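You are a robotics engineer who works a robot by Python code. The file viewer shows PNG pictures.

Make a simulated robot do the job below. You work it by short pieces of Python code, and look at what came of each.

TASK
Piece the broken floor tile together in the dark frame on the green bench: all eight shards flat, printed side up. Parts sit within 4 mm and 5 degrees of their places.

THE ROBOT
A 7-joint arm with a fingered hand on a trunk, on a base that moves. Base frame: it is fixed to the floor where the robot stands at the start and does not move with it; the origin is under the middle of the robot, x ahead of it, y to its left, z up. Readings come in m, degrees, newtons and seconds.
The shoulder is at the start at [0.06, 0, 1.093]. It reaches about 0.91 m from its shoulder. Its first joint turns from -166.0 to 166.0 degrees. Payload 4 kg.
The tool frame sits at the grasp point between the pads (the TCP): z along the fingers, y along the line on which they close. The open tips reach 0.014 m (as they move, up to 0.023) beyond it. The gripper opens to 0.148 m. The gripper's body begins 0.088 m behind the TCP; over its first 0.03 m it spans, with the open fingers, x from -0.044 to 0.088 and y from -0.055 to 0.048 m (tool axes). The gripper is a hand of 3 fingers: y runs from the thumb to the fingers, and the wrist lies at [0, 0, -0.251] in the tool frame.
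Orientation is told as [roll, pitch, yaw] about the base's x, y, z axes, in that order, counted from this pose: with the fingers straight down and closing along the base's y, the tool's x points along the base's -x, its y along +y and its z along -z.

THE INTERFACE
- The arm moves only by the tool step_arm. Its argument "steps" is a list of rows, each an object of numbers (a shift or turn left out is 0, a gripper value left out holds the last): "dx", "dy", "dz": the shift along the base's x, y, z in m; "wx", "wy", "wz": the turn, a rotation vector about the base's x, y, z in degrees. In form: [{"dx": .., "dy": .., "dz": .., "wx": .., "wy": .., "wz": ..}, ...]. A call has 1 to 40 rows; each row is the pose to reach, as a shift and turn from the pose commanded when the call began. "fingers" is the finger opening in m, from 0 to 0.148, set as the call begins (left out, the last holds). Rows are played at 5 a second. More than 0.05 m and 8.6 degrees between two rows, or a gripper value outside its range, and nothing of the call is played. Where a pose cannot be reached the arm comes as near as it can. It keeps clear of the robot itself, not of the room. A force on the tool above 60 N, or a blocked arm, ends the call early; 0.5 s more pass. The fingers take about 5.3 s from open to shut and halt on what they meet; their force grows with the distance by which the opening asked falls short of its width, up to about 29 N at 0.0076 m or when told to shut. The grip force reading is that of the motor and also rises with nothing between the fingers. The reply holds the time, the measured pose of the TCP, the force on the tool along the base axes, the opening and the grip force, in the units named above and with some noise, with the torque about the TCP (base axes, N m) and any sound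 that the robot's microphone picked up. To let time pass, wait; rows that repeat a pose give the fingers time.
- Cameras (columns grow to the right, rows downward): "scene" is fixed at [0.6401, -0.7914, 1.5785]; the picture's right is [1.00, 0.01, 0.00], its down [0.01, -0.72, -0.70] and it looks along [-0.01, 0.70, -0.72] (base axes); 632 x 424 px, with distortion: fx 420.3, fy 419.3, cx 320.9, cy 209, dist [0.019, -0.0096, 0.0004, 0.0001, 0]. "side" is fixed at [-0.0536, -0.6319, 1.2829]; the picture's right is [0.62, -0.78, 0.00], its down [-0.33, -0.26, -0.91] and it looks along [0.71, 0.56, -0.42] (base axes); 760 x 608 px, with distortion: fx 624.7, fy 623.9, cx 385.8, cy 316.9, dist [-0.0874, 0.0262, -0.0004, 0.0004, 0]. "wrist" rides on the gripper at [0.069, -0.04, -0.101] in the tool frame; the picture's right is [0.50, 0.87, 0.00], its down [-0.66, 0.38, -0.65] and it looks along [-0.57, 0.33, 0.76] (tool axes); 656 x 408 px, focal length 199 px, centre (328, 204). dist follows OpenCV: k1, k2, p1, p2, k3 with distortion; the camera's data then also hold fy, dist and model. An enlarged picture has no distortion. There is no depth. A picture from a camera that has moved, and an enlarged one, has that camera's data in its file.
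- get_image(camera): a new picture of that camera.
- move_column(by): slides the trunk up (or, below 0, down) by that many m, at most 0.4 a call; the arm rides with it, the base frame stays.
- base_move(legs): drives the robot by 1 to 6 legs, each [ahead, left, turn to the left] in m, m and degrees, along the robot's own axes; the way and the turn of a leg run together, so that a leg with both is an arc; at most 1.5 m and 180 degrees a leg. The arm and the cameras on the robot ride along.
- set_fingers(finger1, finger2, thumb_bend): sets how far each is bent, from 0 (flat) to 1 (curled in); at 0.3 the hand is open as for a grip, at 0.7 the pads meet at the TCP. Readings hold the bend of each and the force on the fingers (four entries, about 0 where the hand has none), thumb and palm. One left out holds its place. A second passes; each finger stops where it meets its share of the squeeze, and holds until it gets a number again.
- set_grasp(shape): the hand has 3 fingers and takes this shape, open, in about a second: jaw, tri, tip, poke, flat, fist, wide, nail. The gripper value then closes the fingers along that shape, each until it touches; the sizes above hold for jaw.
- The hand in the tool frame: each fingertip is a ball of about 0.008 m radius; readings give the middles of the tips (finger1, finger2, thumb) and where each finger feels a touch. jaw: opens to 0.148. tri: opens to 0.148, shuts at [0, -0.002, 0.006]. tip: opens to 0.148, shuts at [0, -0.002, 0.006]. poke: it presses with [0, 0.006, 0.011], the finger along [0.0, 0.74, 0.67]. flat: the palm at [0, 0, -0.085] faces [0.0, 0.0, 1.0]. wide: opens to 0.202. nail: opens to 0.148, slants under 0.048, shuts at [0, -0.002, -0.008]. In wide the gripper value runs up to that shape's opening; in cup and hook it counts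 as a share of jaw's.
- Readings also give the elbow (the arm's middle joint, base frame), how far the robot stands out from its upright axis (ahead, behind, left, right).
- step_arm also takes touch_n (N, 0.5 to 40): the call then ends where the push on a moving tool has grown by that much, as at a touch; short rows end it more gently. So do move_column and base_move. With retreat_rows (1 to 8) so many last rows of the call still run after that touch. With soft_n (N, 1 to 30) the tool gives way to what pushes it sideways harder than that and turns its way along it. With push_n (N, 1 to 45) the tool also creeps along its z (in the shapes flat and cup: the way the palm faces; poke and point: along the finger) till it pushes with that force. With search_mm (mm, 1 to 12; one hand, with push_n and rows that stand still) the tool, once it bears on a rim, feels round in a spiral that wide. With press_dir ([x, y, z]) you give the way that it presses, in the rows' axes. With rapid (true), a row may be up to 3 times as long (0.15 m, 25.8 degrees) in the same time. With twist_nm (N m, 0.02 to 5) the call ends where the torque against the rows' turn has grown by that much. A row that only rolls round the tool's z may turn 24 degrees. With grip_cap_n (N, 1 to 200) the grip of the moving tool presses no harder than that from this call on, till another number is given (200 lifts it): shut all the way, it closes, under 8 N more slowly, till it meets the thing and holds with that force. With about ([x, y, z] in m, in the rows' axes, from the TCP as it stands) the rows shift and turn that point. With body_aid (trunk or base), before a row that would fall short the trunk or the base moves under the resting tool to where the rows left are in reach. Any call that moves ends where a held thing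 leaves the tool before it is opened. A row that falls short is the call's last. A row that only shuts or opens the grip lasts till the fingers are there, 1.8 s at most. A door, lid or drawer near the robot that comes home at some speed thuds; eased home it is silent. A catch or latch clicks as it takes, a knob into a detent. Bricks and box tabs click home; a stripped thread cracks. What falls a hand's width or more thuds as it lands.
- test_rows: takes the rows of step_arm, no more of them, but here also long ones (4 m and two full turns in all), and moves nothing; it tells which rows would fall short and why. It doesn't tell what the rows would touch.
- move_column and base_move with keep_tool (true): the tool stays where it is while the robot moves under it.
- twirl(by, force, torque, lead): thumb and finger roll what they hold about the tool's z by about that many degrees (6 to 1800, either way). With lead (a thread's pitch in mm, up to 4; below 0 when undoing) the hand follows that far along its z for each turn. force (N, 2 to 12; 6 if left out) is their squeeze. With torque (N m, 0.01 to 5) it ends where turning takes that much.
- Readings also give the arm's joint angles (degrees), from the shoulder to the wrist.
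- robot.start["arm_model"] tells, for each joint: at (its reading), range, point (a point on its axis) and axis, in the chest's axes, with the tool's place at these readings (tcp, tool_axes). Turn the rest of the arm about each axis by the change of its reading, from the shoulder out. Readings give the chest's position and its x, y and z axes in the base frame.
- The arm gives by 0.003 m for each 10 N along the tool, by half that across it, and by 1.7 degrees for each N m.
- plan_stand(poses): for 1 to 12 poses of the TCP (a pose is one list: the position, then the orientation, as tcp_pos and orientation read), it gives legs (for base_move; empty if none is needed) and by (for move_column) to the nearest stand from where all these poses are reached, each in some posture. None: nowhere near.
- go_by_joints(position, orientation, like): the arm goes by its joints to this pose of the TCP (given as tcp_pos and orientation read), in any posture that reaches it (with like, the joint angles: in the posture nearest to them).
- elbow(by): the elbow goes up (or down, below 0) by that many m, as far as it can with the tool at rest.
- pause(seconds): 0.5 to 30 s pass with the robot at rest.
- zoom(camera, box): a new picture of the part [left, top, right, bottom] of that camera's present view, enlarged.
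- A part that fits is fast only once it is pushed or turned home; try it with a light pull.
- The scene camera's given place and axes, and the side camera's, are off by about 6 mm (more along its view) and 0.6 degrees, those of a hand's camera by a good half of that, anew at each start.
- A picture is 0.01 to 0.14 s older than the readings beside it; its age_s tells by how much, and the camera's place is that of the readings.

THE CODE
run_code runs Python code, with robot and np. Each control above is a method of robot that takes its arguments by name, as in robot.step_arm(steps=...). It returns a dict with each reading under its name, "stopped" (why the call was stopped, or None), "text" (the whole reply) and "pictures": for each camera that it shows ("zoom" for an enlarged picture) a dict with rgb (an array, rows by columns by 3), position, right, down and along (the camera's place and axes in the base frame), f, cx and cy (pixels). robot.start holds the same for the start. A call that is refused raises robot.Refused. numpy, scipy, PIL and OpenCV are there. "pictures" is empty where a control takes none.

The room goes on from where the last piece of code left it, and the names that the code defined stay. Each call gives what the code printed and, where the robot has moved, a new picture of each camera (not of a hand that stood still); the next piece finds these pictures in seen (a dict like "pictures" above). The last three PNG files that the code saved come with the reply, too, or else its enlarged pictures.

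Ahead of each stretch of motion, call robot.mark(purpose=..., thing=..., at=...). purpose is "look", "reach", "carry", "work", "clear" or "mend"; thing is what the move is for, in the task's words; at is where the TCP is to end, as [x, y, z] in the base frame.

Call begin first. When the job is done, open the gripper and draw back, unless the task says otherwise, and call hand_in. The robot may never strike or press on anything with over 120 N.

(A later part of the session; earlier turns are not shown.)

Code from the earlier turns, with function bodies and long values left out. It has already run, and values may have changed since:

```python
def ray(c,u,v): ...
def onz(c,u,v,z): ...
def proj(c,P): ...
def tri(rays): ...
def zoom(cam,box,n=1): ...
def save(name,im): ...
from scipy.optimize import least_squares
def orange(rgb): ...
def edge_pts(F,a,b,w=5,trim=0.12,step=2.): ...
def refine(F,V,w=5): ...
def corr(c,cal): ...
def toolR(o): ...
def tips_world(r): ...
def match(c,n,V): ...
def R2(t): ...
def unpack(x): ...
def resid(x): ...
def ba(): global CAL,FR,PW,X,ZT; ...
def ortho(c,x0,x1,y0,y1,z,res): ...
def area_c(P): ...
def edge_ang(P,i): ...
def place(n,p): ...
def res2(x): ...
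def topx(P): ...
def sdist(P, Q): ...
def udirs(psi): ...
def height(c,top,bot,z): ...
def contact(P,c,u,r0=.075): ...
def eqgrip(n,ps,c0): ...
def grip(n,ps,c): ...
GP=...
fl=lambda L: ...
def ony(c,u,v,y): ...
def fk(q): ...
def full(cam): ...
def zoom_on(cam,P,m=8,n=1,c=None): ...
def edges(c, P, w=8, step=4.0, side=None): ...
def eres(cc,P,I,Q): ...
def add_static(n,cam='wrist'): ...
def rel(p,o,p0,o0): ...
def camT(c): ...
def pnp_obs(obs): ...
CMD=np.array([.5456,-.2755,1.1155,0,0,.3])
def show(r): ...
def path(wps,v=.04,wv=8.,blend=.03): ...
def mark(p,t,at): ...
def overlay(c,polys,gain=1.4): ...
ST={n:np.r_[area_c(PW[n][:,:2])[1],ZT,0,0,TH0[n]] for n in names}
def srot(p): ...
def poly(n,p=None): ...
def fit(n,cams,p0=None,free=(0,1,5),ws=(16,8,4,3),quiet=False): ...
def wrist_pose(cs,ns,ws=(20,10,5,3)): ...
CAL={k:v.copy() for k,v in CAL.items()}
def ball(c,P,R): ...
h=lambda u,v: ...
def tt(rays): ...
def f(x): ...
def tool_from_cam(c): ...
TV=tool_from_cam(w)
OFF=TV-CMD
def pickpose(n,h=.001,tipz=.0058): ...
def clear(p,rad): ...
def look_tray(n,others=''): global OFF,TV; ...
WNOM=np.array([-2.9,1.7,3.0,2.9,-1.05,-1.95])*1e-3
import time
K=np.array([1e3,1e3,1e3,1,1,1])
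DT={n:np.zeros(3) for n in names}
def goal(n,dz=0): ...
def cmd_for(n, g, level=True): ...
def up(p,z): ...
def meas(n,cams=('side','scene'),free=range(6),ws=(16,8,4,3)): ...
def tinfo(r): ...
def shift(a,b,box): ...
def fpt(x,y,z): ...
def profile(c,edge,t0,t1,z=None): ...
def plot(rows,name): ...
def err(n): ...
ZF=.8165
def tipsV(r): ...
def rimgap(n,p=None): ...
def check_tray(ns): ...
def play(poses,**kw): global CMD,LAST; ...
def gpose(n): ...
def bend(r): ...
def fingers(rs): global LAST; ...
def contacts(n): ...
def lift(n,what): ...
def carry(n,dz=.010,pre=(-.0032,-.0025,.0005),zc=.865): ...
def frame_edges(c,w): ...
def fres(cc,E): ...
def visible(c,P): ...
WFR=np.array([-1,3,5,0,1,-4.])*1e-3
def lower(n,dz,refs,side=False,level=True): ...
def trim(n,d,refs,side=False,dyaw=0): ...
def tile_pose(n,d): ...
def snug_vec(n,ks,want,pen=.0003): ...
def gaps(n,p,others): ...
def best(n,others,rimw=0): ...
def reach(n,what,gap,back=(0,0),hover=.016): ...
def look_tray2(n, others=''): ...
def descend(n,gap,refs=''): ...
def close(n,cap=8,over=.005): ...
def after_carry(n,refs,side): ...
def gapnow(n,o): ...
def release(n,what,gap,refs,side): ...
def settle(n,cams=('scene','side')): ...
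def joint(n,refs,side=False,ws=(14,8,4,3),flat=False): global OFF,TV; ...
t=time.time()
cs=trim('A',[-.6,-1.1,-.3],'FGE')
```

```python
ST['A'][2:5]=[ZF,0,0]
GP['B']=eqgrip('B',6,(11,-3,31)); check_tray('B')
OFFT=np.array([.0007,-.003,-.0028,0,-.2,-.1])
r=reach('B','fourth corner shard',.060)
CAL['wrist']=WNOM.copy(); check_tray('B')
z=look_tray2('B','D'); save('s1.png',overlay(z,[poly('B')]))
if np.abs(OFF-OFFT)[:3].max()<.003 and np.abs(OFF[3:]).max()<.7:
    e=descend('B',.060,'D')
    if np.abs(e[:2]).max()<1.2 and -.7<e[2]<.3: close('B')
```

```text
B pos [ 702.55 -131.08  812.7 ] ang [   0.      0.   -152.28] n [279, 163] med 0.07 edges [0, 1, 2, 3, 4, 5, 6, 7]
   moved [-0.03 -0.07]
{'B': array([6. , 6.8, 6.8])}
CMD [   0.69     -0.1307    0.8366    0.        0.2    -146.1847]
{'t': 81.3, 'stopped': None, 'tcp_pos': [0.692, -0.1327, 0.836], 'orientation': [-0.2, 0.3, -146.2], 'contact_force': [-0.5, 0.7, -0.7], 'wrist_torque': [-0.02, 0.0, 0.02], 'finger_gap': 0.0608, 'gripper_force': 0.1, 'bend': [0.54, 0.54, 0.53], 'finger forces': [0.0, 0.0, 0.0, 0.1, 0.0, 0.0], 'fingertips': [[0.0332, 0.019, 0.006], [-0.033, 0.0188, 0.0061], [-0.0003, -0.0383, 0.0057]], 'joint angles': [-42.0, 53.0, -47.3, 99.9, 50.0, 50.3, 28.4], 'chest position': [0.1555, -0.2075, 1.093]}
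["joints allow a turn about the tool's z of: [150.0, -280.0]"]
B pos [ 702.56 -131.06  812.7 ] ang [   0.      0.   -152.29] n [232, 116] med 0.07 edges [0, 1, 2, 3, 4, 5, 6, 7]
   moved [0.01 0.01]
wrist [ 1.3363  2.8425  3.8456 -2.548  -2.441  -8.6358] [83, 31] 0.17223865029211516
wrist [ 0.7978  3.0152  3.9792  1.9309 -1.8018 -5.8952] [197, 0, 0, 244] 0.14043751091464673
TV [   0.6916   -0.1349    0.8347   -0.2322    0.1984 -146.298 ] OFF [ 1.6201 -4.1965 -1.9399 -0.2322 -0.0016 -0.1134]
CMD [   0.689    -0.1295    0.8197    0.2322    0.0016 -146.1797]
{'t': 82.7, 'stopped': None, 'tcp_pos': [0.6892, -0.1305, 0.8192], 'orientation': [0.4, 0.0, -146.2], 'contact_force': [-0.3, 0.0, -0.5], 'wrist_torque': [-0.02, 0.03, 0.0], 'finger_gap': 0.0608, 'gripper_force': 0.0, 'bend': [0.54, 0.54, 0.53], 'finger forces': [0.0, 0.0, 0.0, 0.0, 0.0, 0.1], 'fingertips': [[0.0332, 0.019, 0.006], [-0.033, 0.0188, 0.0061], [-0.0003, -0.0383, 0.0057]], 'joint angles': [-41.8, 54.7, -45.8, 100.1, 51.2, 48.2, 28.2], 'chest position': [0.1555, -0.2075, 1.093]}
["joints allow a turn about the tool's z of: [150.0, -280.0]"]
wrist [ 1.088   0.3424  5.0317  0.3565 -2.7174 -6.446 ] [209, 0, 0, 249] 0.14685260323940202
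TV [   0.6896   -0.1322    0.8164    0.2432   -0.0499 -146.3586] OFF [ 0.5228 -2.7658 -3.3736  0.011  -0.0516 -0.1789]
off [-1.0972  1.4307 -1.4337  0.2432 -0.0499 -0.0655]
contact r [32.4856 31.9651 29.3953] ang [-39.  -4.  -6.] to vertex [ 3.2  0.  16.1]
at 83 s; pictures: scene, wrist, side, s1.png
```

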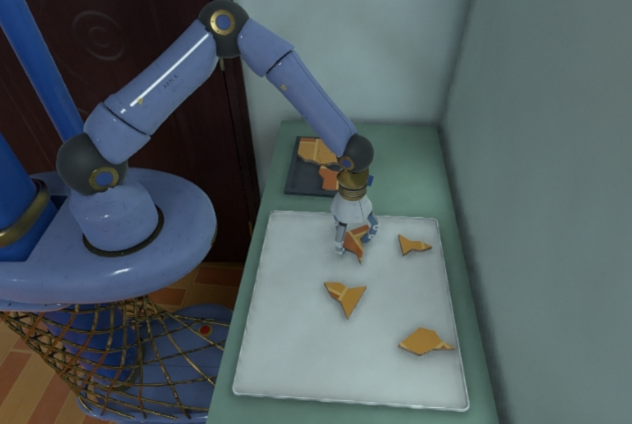

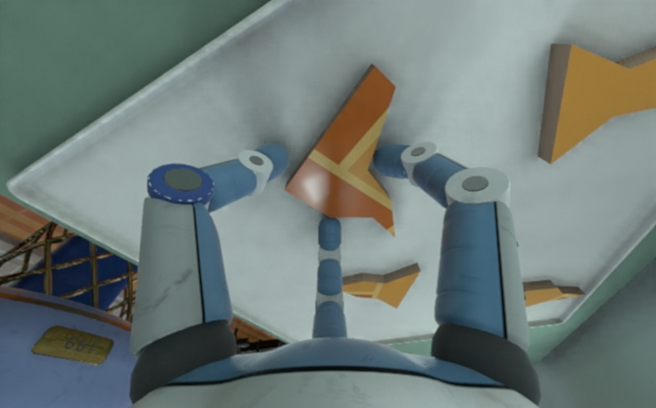

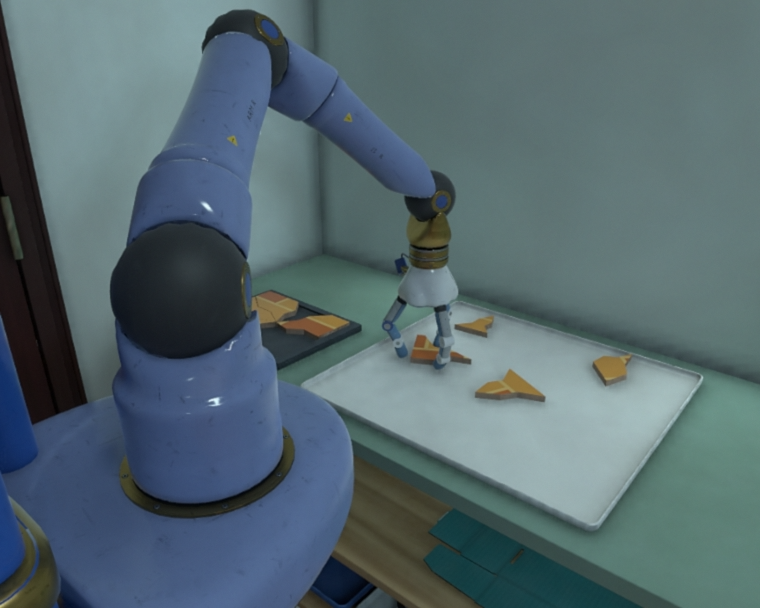

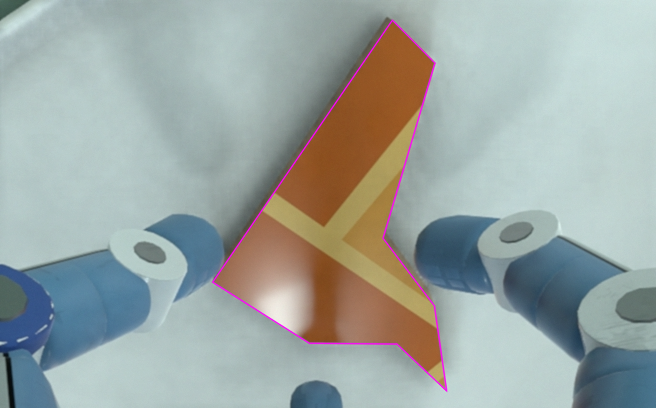

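```python
r=play([CMD+[.001,-.0013,.0005,0,0,0]]); z=look_tray('B','D'); e=(TV-gpose('B'))*K; print(e); contacts('B')
if np.abs(e[:2]).max()<1.2 and -1.7<e[2]<.2: close('B')
```

```text
CMD [   0.69     -0.1308    0.8202    0.2322    0.0016 -146.1797]
{'t': 83.2, 'stopped': None, 'tcp_pos': [0.6912, -0.131, 0.819], 'orientation': [0.4, 0.0, -146.2], 'contact_force': [-0.7, 0.0, -0.2], 'wrist_torque': [0.0, 0.03, 0.05], 'finger_gap': 0.0608, 'gripper_force': 0.1, 'bend': [0.54, 0.54, 0.53], 'finger forces': [0.1, 0.1, 0.0, 0.0, 0.0, 0.1], 'fingertips': [[0.0332, 0.019, 0.006], [-0.033, 0.0188, 0.0061], [-0.0003, -0.0383, 0.0057]], 'joint angles': [-41.6, 54.8, -45.8, 99.9, 51.1, 48.3, 28.1], 'chest position': [0.1555, -0.2075, 1.093]}
["joints allow a turn about the tool's z of: [150.0, -280.0]"]
wrist [-1.1278  0.6596  3.5082  2.8199 -1.574  -7.2452] [203, 0, 0, 241] 0.1625181917983574
TV [   0.6911   -0.1336    0.8169    0.2513   -0.0843 -146.362 ] OFF [ 1.0098 -2.8464 -3.3762  0.0191 -0.0859 -0.1823]
[ 0.3897  0.0501 -0.9363  0.2513 -0.0843 -0.0689]
contact r [30.7953 31.404  31.3191] ang [ 9. -0. -6.] to vertex [ 3.4  1.6 16.6]
CMD [   0.69     -0.1308    0.8202    0.2322    0.0016 -146.1797]
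{'t': 84.4, 'stopped': None, 'tcp_pos': [0.691, -0.131, 0.8188], 'orientation': [0.4, 0.0, -146.2], 'contact_force': [0.2, -0.1, -0.3], 'wrist_torque': [0.0, 0.01, 0.02], 'finger_gap': 0.0497, 'gripper_force': 8.0, 'bend': [0.58, 0.57, 0.56], 'finger forces': [5.6, 5.9, 0.0, 0.0, 5.1, 0.0], 'fingertips': [[0.027, 0.0153, 0.0049], [-0.0268, 0.0159, 0.005], [-0.0001, -0.0322, 0.0053]], 'joint angles': [-41.6, 54.8, -45.8, 99.9, 51.1, 48.3, 28.1], 'chest position': [0.1555, -0.2076, 1.093]}
['mean force: [0.15, 0.03, 0.07]', 'touch: [[0.0227, 0.0129, 0.0048], [-0.0221, 0.0133, 0.0056], [-0.0006, -0.0263, 0.0047]]', "joints allow a turn about the tool's z of: [150.0, -280.0]"]
  tip r 31.0 z 4.9  touch dr -4.9 z 4.8
  tip r 31.2 z 5.0  touch dr -5.4 z 5.6
  tip r 32.2 z 5.3  touch dr -5.9 z 4.7
B pos [ 702.61 -130.37  812.68] ang [  -0.     -0.01 -152.03] n [204, 119] med 0.09 edges [0, 1, 2, 3, 4, 5, 6, 7]
moved [ 0.0442  0.6898 -0.0119 -0.0145 -0.1019  4.5711]
wrist [-1.4864  0.5138  3.6099  2.3046  1.9506 -5.3087] [187] 0.14408605018784648
TV [   0.6911   -0.1336    0.8165    0.4707    0.0066 -146.3145] OFF [ 1.0141 -2.8091 -3.7007  0.2385  0.0049 -0.1348]
contact r [31.002  30.843  31.8153] ang [ 9.  0. -6.] to vertex [ 4.1  1.7 16.3]
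at 84 s; pictures: scene, wrist, side, s1.png, s2.png
```

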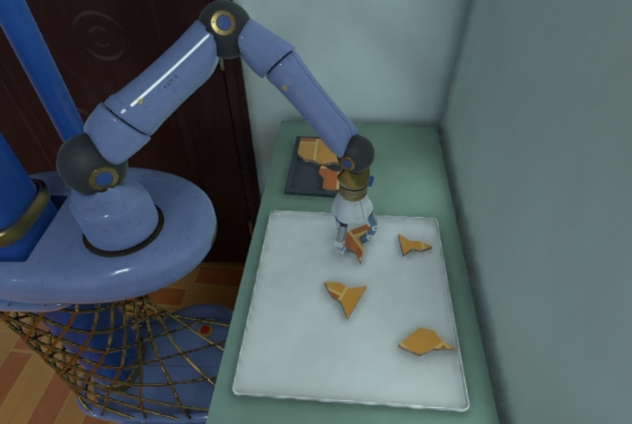

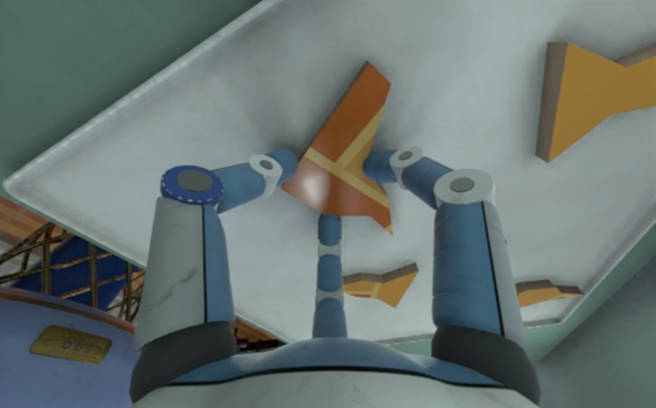

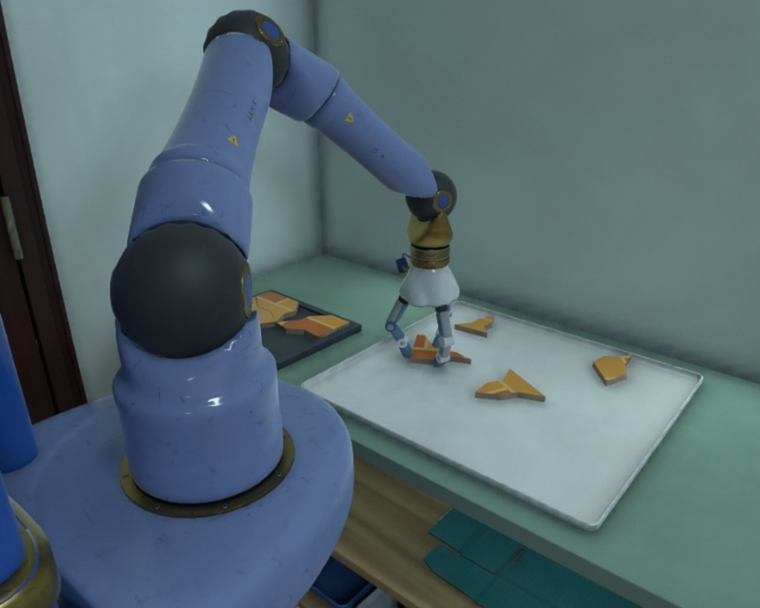

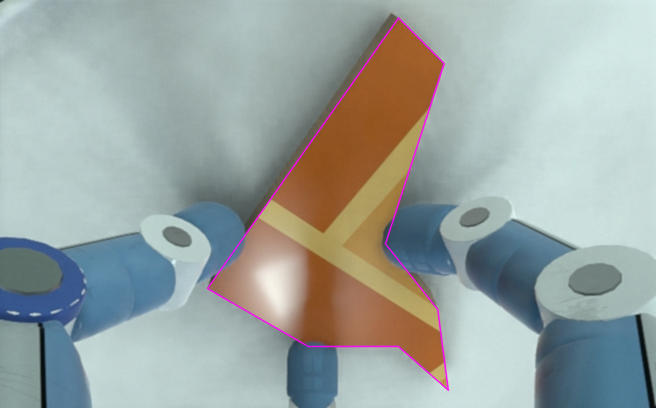

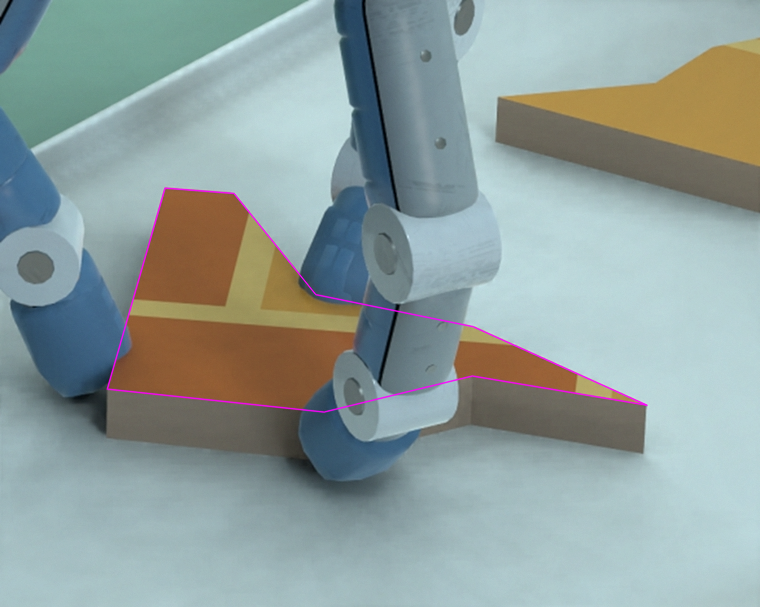

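```python
def after_carry(n,refs,side):
    cs=[zoom_on('scene',poly(n),12)]+([zoom_on('side',poly(n),12)] if side else [])
    ST[n]=fit(n,cs,ws=(12,8,4)); CAL['wrist']=WFR.copy(); look_tray2(n)
    cs=joint(n,refs,side,ws=(20,12,6,3))
    save('s1.png',overlay(zoom('wrist',[100,0,556,300]),[poly(n)]+[poly(m) for m in refs if visible(full('wrist'),poly(m))],1.8)); save('s2.png',overlay(cs[1],[poly(m) for m in n+refs]+[PW['fi']],1.8)); return cs
DT['B']=best('B','EGAF')
if lift('B','fourth corner shard') and carry('B',dz=.016,pre=(-.001,-.002,0)):
    cs=after_carry('B','EGAF',True)
```

```text
best B [-0.22  0.04] 0.21 {'rim': np.float64(0.88), 'E': np.float64(0.87), 'G': np.float64(3.73), 'A': np.float64(2.97), 'F': np.float64(4.26)}
CMD [   0.69     -0.1308    0.8392    0.2322    0.0016 -146.1797]
{'t': 85.6, 'stopped': None, 'tcp_pos': [0.6895, -0.1307, 0.8402], 'orientation': [0.4, 0.1, -146.3], 'contact_force': [0.0, -0.3, -0.2], 'wrist_torque': [0.01, 0.02, -0.03], 'finger_gap': 0.0497, 'gripper_force': 8.4, 'bend': [0.58, 0.57, 0.56], 'finger forces': [5.6, 5.8, 0.0, 0.0, 5.2, 0.0], 'fingertips': [[0.027, 0.0153, 0.0049], [-0.0268, 0.0159, 0.005], [-0.0001, -0.0322, 0.0053]], 'joint angles': [-42.6, 52.5, -47.3, 100.3, 49.1, 50.0, 29.3], 'chest position': [0.1555, -0.2076, 1.0929]}
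['touch: [[0.0222, 0.0131, 0.005], [-0.0223, 0.0132, 0.0045], [-0.0008, -0.026, 0.005]]', "joints allow a turn about the tool's z of: [150.0, -280.0]"]
  tip r 31.0 z 4.9  touch dr -5.3 z 5.0
  tip r 31.2 z 5.0  touch dr -5.2 z 4.5
  tip r 32.2 z 5.3  touch dr -6.2 z 5.0
B pos [ 701.6  -130.95  833.25] ang [  -0.02    0.17 -151.94] n [202, 121] med 0.08 edges [0, 1, 2, 3, 4, 5, 6, 7]
lifted [-1.0079 -0.5754 20.5613 -0.2904  3.0758  1.619 ]
CMD [0.5988 0.0727 0.8385 0.3125 0.1529 2.1685]
{'t': 90.5, 'stopped': None, 'tcp_pos': [0.5989, 0.0705, 0.8387], 'orientation': [0.1, 0.1, 1.9], 'contact_force': [-0.3, 0.1, -1.4], 'wrist_torque': [-0.01, 0.02, -0.02], 'finger_gap': 0.0497, 'gripper_force': 7.7, 'bend': [0.58, 0.57, 0.56], 'finger forces': [5.3, 6.1, 0.0, 0.0, 5.4, 0.1], 'fingertips': [[0.027, 0.0153, 0.0049], [-0.0288, 0.0151, 0.0056], [-0.0001, -0.0322, 0.0053]], 'joint angles': [-47.9, 42.1, -16.1, 101.6, 17.5, 38.8, -69.6], 'chest position': [0.1555, -0.2074, 1.0928]}
['touch: [[0.0212, 0.0129, 0.0054], [-0.0229, 0.0118, 0.005], [-0.0005, -0.0254, 0.0051]]', "joints allow a turn about the tool's z of: [280.0, -160.0]"]
  tip r 31.0 z 4.9  touch dr -6.2 z 5.4
  tip r 32.5 z 5.6  touch dr -6.8 z 5.0
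  tip r 32.2 z 5.3  touch dr -6.8 z 5.1
B pos [589.74  75.76 832.5 ] ang [ 0.    0.   -4.06] n [121, 188] med 0.26 edges [0, 1, 2, 3, 4, 5, 6, 7]
wrist [ -0.7149   4.6011   5.0103  13.0062 -11.1509 -20.7638] [75] 0.10050838416145223
wrist [ -1.7666   3.6826   4.9579   6.8342  -3.2997 -13.4865] [148] 0.09155878841100556
TV [ 0.6013  0.0723  0.8366 -0.5362  0.1495  2.1176] OFF [ 2.5463 -0.3718 -1.8492 -0.8487 -0.0034 -0.0509]
joint [('Bwr', 130, 0.14), ('Bsc', 121, 0.17), ('Bsi', 186, 0.08), ('Ewr', 141, 0.06), ('Gwr', 112, 0.06), ('Awr', 64, 0.1), ('Fwr', 176, 0.14), ('Esc', 102, 0.11), ('Gsc', 16, 0.13), ('Asc', 16, 0.26), ('Fsc', 71, 0.24)] refs moved [[0.03, -0.01, -0.05], [0.01, -0.07, -0.04], [0.04, -0.16, 0.04], [-0.1, -0.16, -0.0]]
TV [0.6012 0.0722 0.8365 0.025  0.0115 1.8838] OFF [ 2.4413 -0.4988 -1.9471 -0.2875 -0.1414 -0.2847] top in tool 3.92
err B [-0.89  0.47 16.09] [-0.26 -0.37 -0.72]
rim gaps B {'L': array([-0.38, -0.18]), 'B': array([1.95, 1.23])}
gaps B {'rim': -0.38, 'E': 1.24, 'G': 3.49, 'A': 2.91, 'F': 4.06}
at 91 s; pictures: scene, wrist, side, s1.png, s2.png
```

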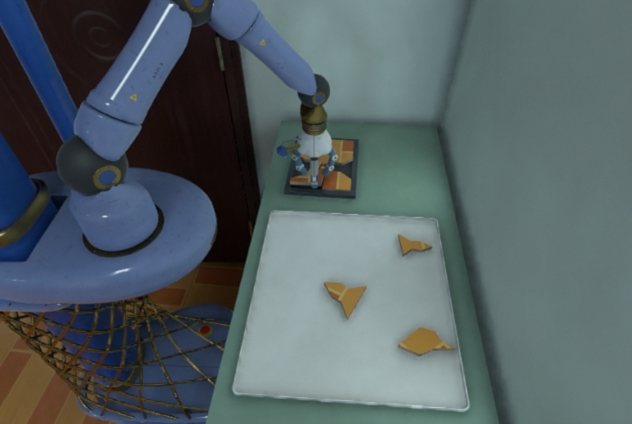

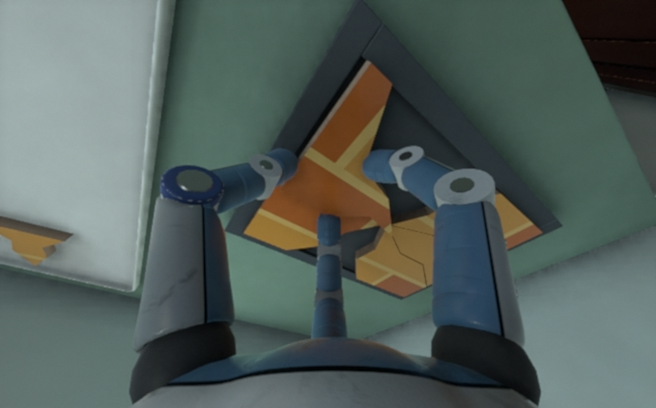

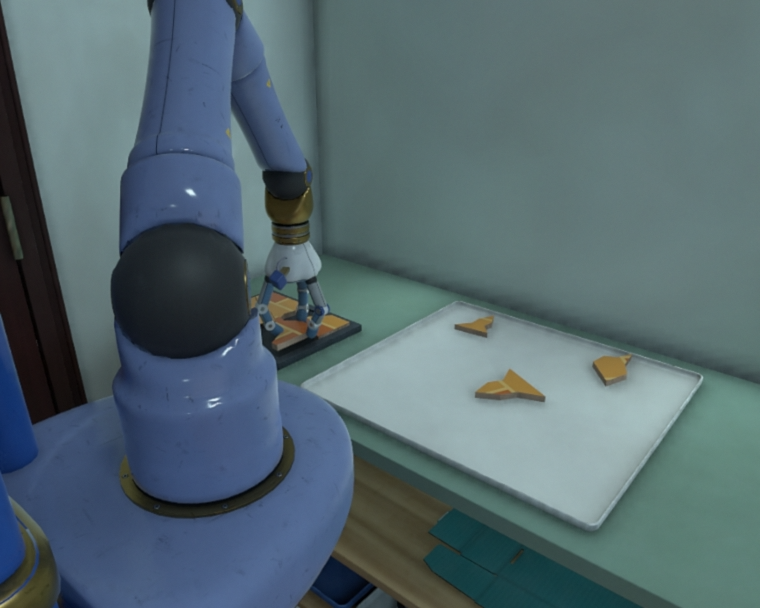

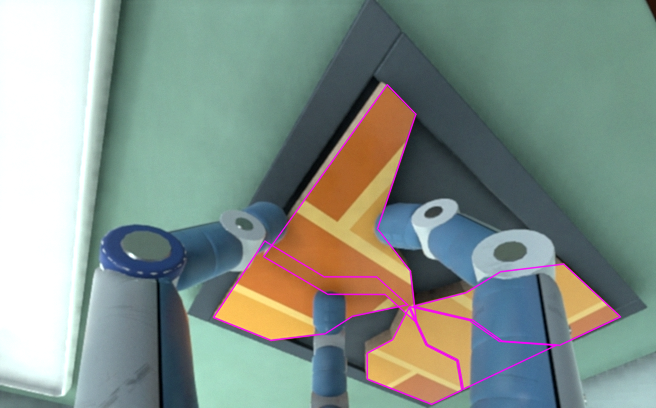

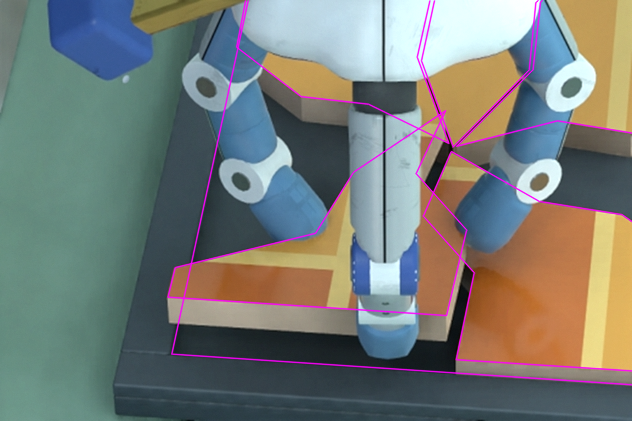

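```python
DT['B']=best('B','EGAF')
cs=lower('B',.0105,'EGAF',True); save('s1.png',overlay(cs[0],[poly('B')],1.6))
```

```text
best B [-0.19  0.05] 0.2 {'rim': np.float64(0.91), 'E': np.float64(0.88), 'G': np.float64(3.6), 'A': np.float64(2.91), 'F': np.float64(4.05)}
CMD [0.5998 0.0723 0.8328 0.5854 0.5088 2.879 ]
{'t': 91.5, 'stopped': None, 'tcp_pos': [0.5999, 0.071, 0.8323], 'orientation': [0.8, 0.4, 2.8], 'contact_force': [-0.6, 0.2, 0.6], 'wrist_torque': [0.0, -0.07, 0.02], 'finger_gap': 0.0496, 'gripper_force': 7.9, 'bend': [0.58, 0.58, 0.56], 'finger forces': [6.1, 7.7, 0.1, 0.1, 5.8, 0.0], 'fingertips': [[0.0269, 0.0139, 0.0048], [-0.0275, 0.0151, 0.0052], [-0.0001, -0.0322, 0.0053]], 'joint angles': [-46.5, 42.7, -15.0, 101.4, 17.8, 38.2, -71.4], 'chest position': [0.1554, -0.2075, 1.0929]}
['touch: [[0.0223, 0.0118, 0.0049], [-0.023, 0.0123, 0.0075], [-0.0001, -0.0262, 0.0052]]', "joints allow a turn about the tool's z of: [280.0, -160.0]"]
  tip r 30.3 z 4.8  touch dr -5.0 z 4.9
  tip r 31.4 z 5.2  touch dr -5.3 z 7.5
  tip r 32.2 z 5.3  touch dr -6.0 z 5.2
joint [('Bwr', 135, 0.11), ('Bsc', 110, 0.29), ('Bsi', 166, 0.08), ('Ewr', 159, 0.05), ('Gwr', 111, 0.06), ('Awr', 75, 0.06), ('Fwr', 191, 0.09), ('Esc', 107, 0.11), ('Gsc', 12, 0.12), ('Asc', 13, 0.34), ('Fsc', 70, 0.3)] refs moved [[0.01, -0.01, -0.01], [0.03, -0.01, -0.01], [0.01, -0.1, 0.03], [-0.03, -0.06, -0.01]]
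TV [0.6024 0.0716 0.8295 0.5869 0.4319 2.8267] OFF [ 2.6748 -0.7571 -3.2829  0.0015 -0.077  -0.0524] top in tool 3.53
err B [-0.31 -0.98  9.46] [ 0.63 -0.14  1.58]
rim gaps B {'L': array([1.5 , 1.16]), 'B': array([-1.51,  1.1 ])}
gaps B {'rim': -1.51, 'E': 1.3, 'G': 4.85, 'A': 4.92, 'F': 6.03}
at 92 s; pictures: scene, wrist, side, s1.png
```

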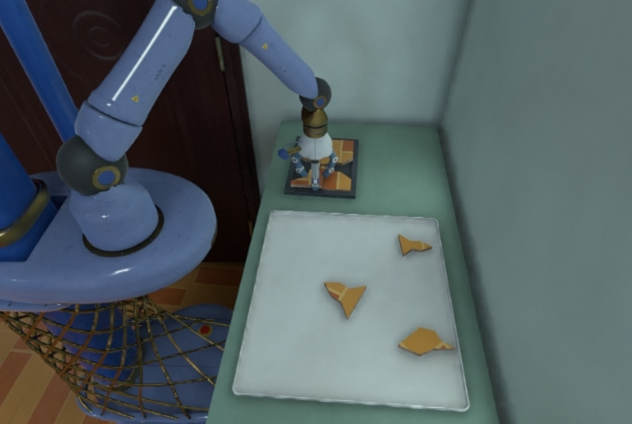

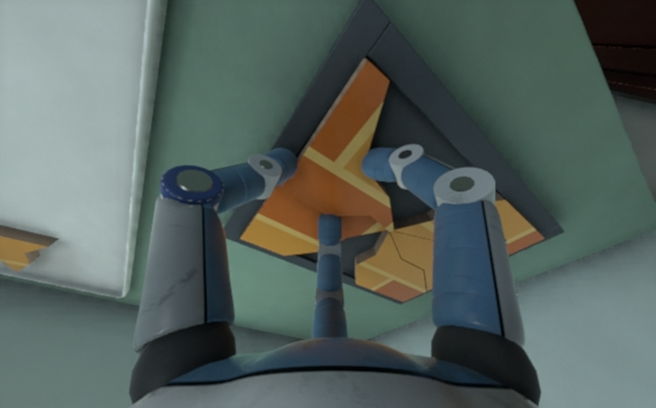

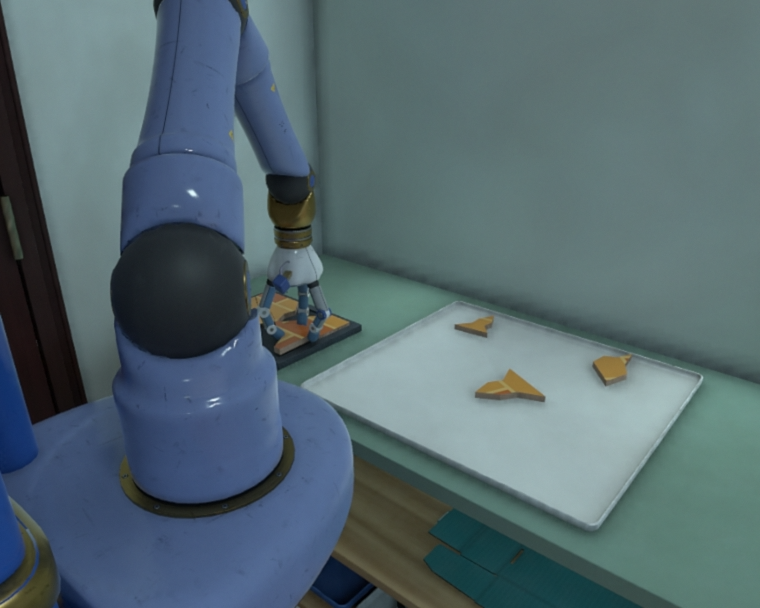

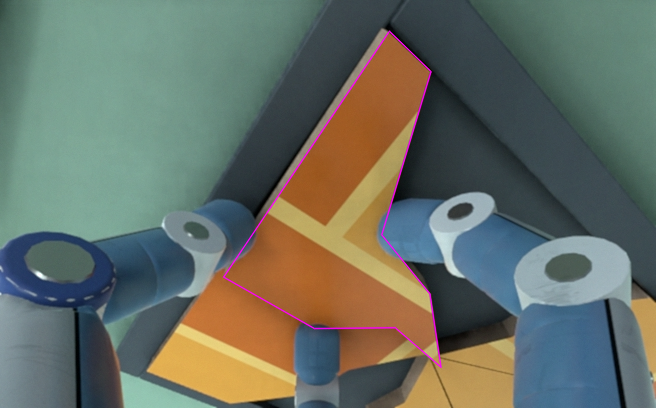

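```python
cs=trim('B',[0,.4,1.1],'EGAF',True,dyaw=-.7)
```

```text
CMD [0.5998 0.0727 0.8339 0.5854 0.5088 2.179 ]
{'t': 92.1, 'stopped': None, 'tcp_pos': [0.6012, 0.072, 0.8344], 'orientation': [0.8, 0.4, 2.4], 'contact_force': [-0.2, 0.4, -1.1], 'wrist_torque': [-0.02, -0.01, 0.01], 'finger_gap': 0.0496, 'gripper_force': 7.8, 'bend': [0.58, 0.58, 0.56], 'finger forces': [6.1, 6.1, 0.1, 0.1, 5.4, 0.0], 'fingertips': [[0.0268, 0.0146, 0.0051], [-0.0267, 0.0156, 0.0041], [-0.0001, -0.0322, 0.0053]], 'joint angles': [-46.7, 42.7, -15.1, 101.2, 17.9, 38.4, -70.8], 'chest position': [0.1555, -0.2074, 1.0928]}
['touch: [[0.022, 0.0119, 0.0049], [-0.0218, 0.0129, 0.0044], [-0.0018, -0.0261, 0.005]]', "joints allow a turn about the tool's z of: [280.0, -160.0]"]
  tip r 30.5 z 5.1  touch dr -5.5 z 4.9
  tip r 30.9 z 4.1  touch dr -5.6 z 4.4
  tip r 32.2 z 5.3  touch dr -6.0 z 5.0
joint [('Bwr', 133, 0.09), ('Bsc', 113, 0.28), ('Bsi', 168, 0.1), ('Ewr', 158, 0.06), ('Gwr', 114, 0.05), ('Awr', 73, 0.08), ('Fwr', 191, 0.09), ('Esc', 107, 0.12), ('Gsc', 13, 0.12), ('Asc', 13, 0.4), ('Fsc', 70, 0.31)] refs moved [[-0.02, 0.04, -0.02], [0.03, 0.0, -0.01], [-0.0, -0.05, -0.02], [0.02, 0.0, -0.03]]
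TV [0.6025 0.0723 0.8302 0.5838 0.3812 2.2957] OFF [ 2.7317 -0.3953 -3.7123 -0.0016 -0.1277  0.1166] top in tool 3.51
err B [-0.1   0.11 10.16] [ 0.52 -0.08  0.74]
rim gaps B {'L': array([1.18, 1.05]), 'B': array([0.34, 1.73])}
gaps B {'rim': 0.34, 'E': 0.79, 'G': 3.58, 'A': 3.51, 'F': 4.66}
at 92 s; pictures: scene, wrist, side, 764_zoom.png, 765_zoom.png, 766_zoom.png
```

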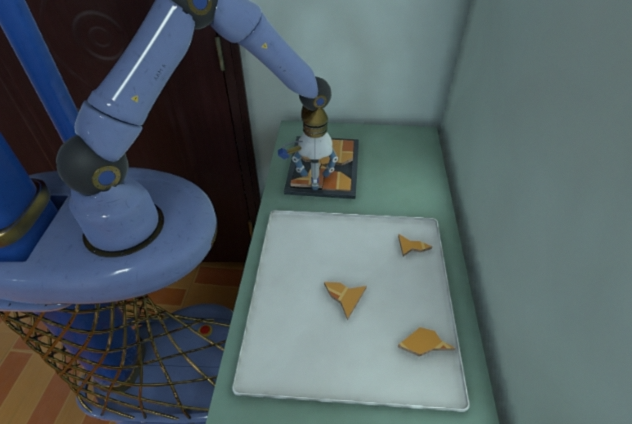

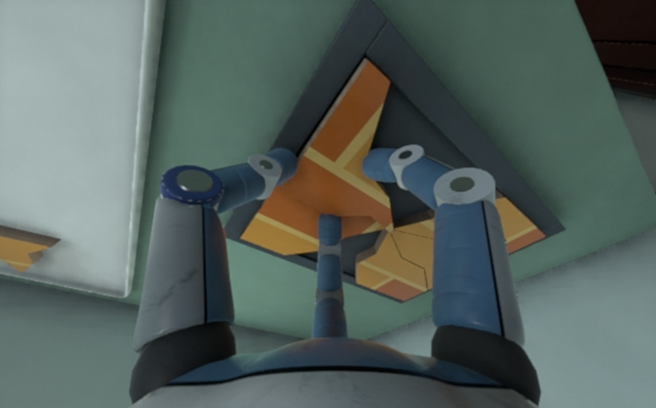

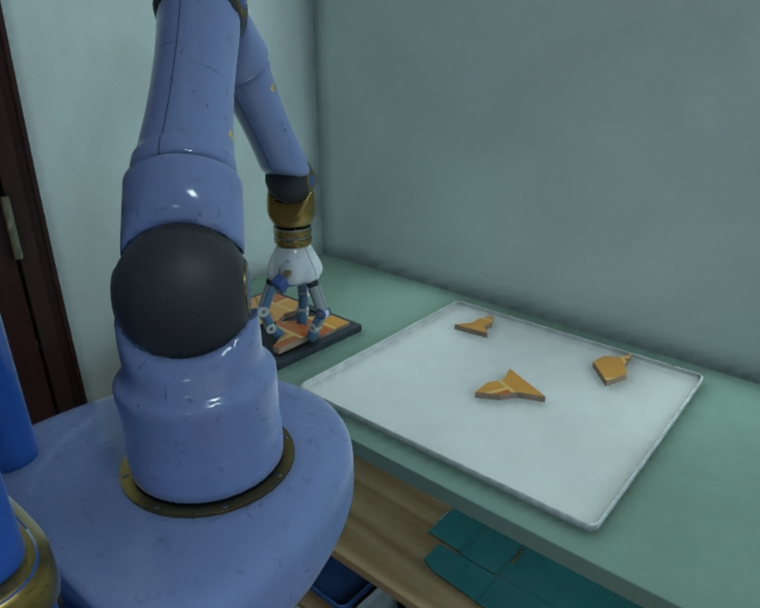

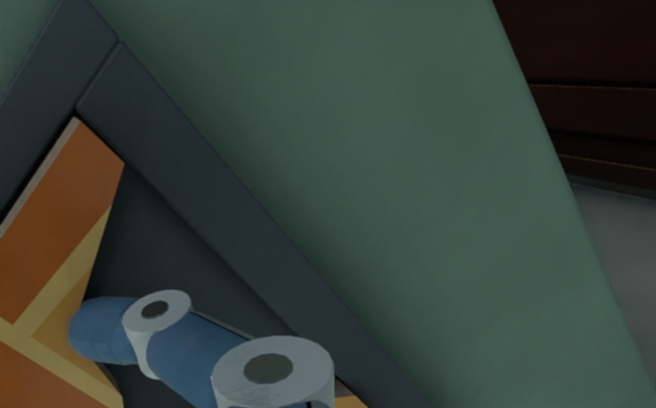

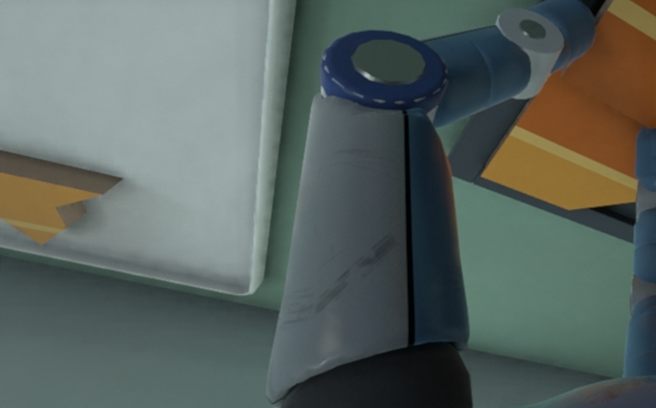

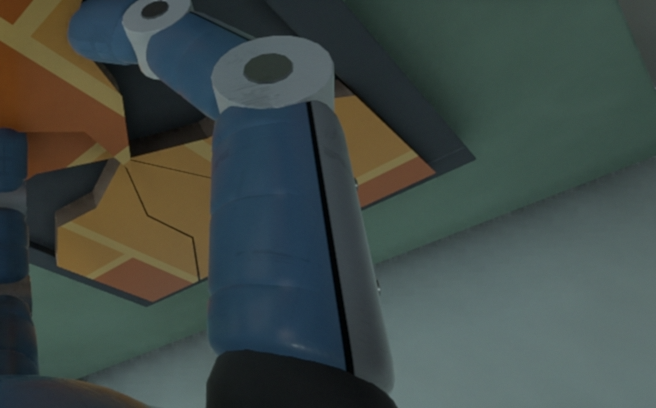

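```python
cs=trim('B',[0,0,0],'EGAF',True,dyaw=-.8)
if min(gapnow('B','EGAF').values())>.5: release('B','fourth corner shard',.057,'EGAF',True)
```

```text
CMD [0.5998 0.0727 0.8339 0.5854 0.5088 1.379 ]
{'t': 92.5, 'stopped': None, 'tcp_pos': [0.6013, 0.0721, 0.8349], 'orientation': [0.6, 0.5, 1.5], 'contact_force': [0.5, 0.5, -0.7], 'wrist_torque': [0.03, -0.01, -0.03], 'finger_gap': 0.0496, 'gripper_force': 8.4, 'bend': [0.58, 0.58, 0.56], 'finger forces': [5.9, 6.2, 0.1, 0.0, 5.5, 0.0], 'fingertips': [[0.0268, 0.0146, 0.0051], [-0.0267, 0.0156, 0.0041], [-0.0001, -0.0322, 0.0053]], 'joint angles': [-46.9, 42.7, -15.4, 101.2, 18.0, 38.5, -70.0], 'chest position': [0.1555, -0.2075, 1.0928]}
['touch: [[0.0227, 0.0117, 0.0051], [-0.022, 0.0124, 0.0053], [-0.0002, -0.0256, 0.0049]]', "joints allow a turn about the tool's z of: [280.0, -160.0]"]
  tip r 30.5 z 5.1  touch dr -5.0 z 5.1
  tip r 30.9 z 4.1  touch dr -5.7 z 5.3
  tip r 32.2 z 5.3  touch dr -6.6 z 4.9
joint [('Bwr', 133, 0.1), ('Bsc', 117, 0.31), ('Bsi', 164, 0.1), ('Ewr', 154, 0.06), ('Gwr', 113, 0.05), ('Awr', 72, 0.06), ('Fwr', 187, 0.08), ('Esc', 107, 0.11), ('Gsc', 13, 0.15), ('Asc', 15, 0.42), ('Fsc', 70, 0.3)] refs moved [[0.01, -0.02, -0.01], [0.02, -0.0, -0.01], [0.01, -0.03, -0.0], [0.02, -0.02, 0.0]]
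TV [0.6026 0.0728 0.8304 0.5463 0.4012 1.9871] OFF [ 2.8276  0.0629 -3.4639 -0.0391 -0.1076  0.6081] top in tool 3.49
err B [ 0.01  0.61 10.43] [ 0.48 -0.07  0.37]
rim gaps B {'L': array([1.08, 1.03]), 'B': array([1.17, 2.04])}
gaps B {'rim': 1.03, 'E': 0.5, 'G': 3.02, 'A': 2.89, 'F': 4.05}
gaps B {'rim': 1.03, 'E': 0.5, 'G': 3.02, 'A': 2.89, 'F': 4.05}
at 93 s; pictures: scene, wrist, side, 783_zoom.png, 784_zoom.png, 785_zoom.png
```

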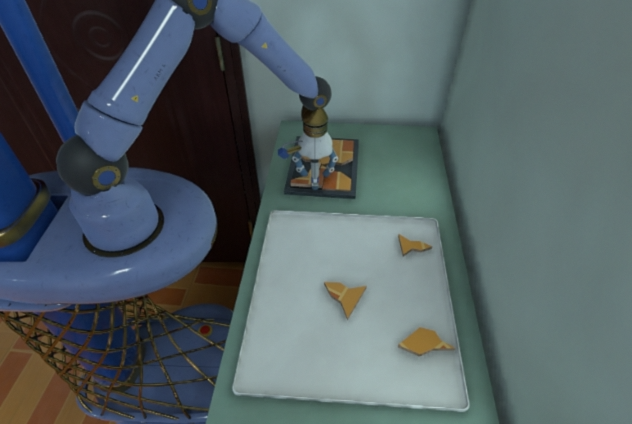

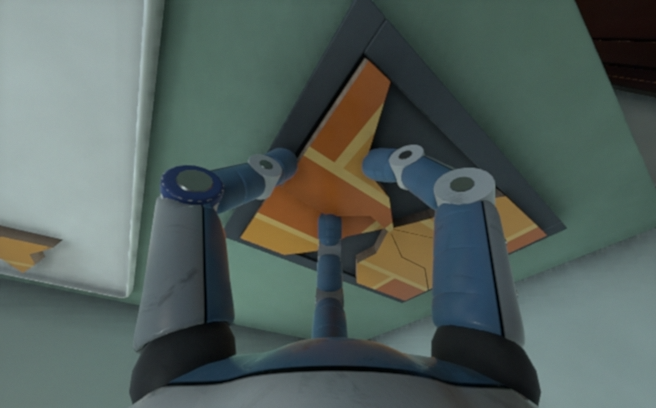

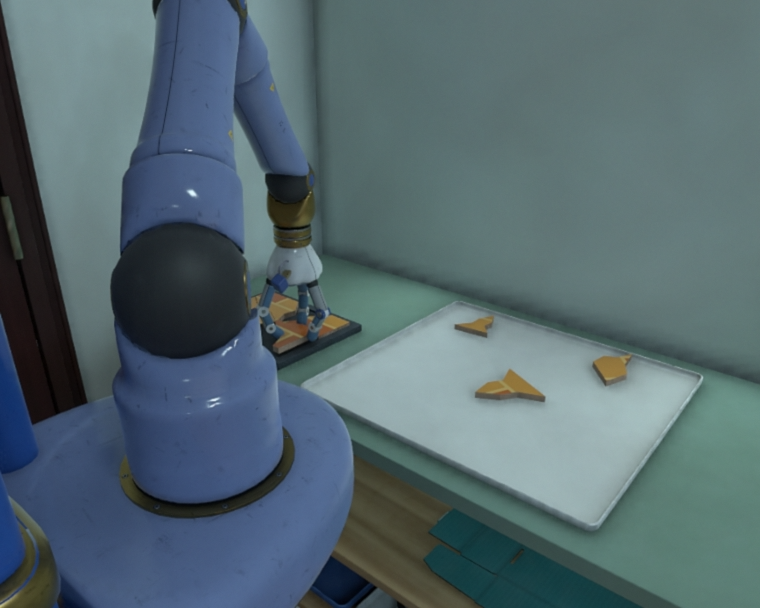

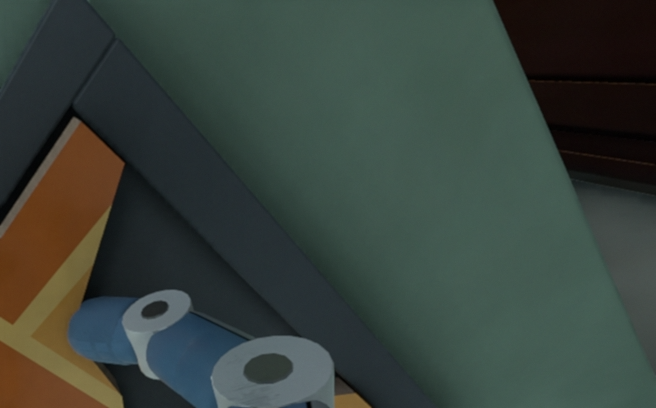

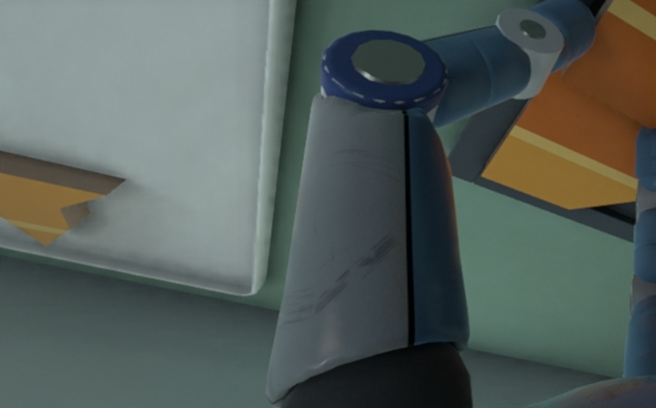

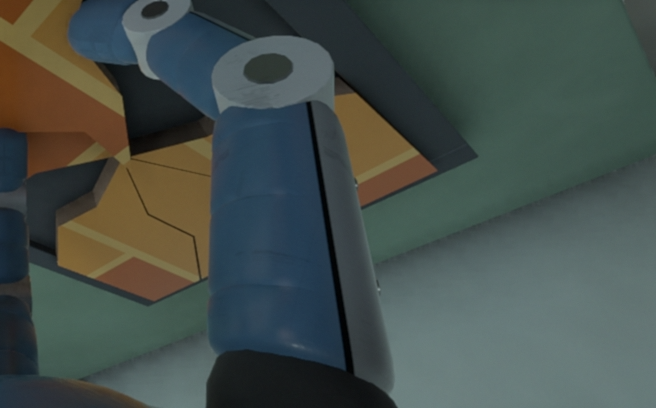

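```python
release('B','fourth corner shard',.057,'EGAF',True)
```

```text
CMD [0.5998 0.0727 0.8339 0.5854 0.5088 1.379 ]
{'t': 93.8, 'stopped': None, 'tcp_pos': [0.6011, 0.072, 0.8352], 'orientation': [0.6, 0.4, 1.4], 'contact_force': [-0.2, 0.1, 0.1], 'wrist_torque': [0.01, 0.0, -0.01], 'finger_gap': 0.0573, 'gripper_force': 0.0, 'bend': [0.55, 0.55, 0.54], 'finger forces': [0.0, 0.1, 0.0, 0.0, 0.0, 0.0], 'fingertips': [[0.0311, 0.0179, 0.0057], [-0.0309, 0.0179, 0.0057], [0.0004, -0.0365, 0.0054]], 'joint angles': [-46.9, 42.7, -15.4, 101.2, 18.1, 38.5, -69.9], 'chest position': [0.1554, -0.2075, 1.0928]}
['mean force: [-0.04, 0.05, -0.38]', "joints allow a turn about the tool's z of: [280.0, -160.0]"]
joint [('Bwr', 171, 0.14), ('Bsc', 128, 0.22), ('Bsi', 201, 0.08), ('Ewr', 223, 0.05), ('Gwr', 112, 0.05), ('Awr', 81, 0.04), ('Fwr', 190, 0.07), ('Esc', 107, 0.11), ('Gsc', 18, 0.16), ('Asc', 12, 0.45), ('Fsc', 70, 0.27)] refs moved [[0.05, 0.08, -0.06], [0.06, -0.02, 0.03], [0.02, -0.0, -0.01], [0.03, 0.02, -0.0]]
TV [0.6027 0.073  0.8309 0.5703 0.3806 1.3013] OFF [ 2.9253  0.2513 -2.96   -0.0151 -0.1282 -0.0777] top in tool 14.51
err B [ 0.26  0.68 -0.09] [ 0.13 -0.08 -0.19]
rim gaps B {'L': array([1.04, 1.12]), 'B': array([1.78, 1.82])}
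gaps B {'rim': 1.04, 'E': 0.45, 'G': 2.91, 'A': 2.11, 'F': 3.32}
release shift [  0.2488   0.0773 -10.5164] [-0.3545 -0.0057 -0.5633] hand [ 0.0977  0.1884  0.504   0.024  -0.0206 -0.6858]
gaps B {'rim': 1.04, 'E': 0.45, 'G': 2.91, 'A': 2.11, 'F': 3.32}
at 94 s; pictures: scene, wrist, side, s1.png, s2.png, s3.png
```

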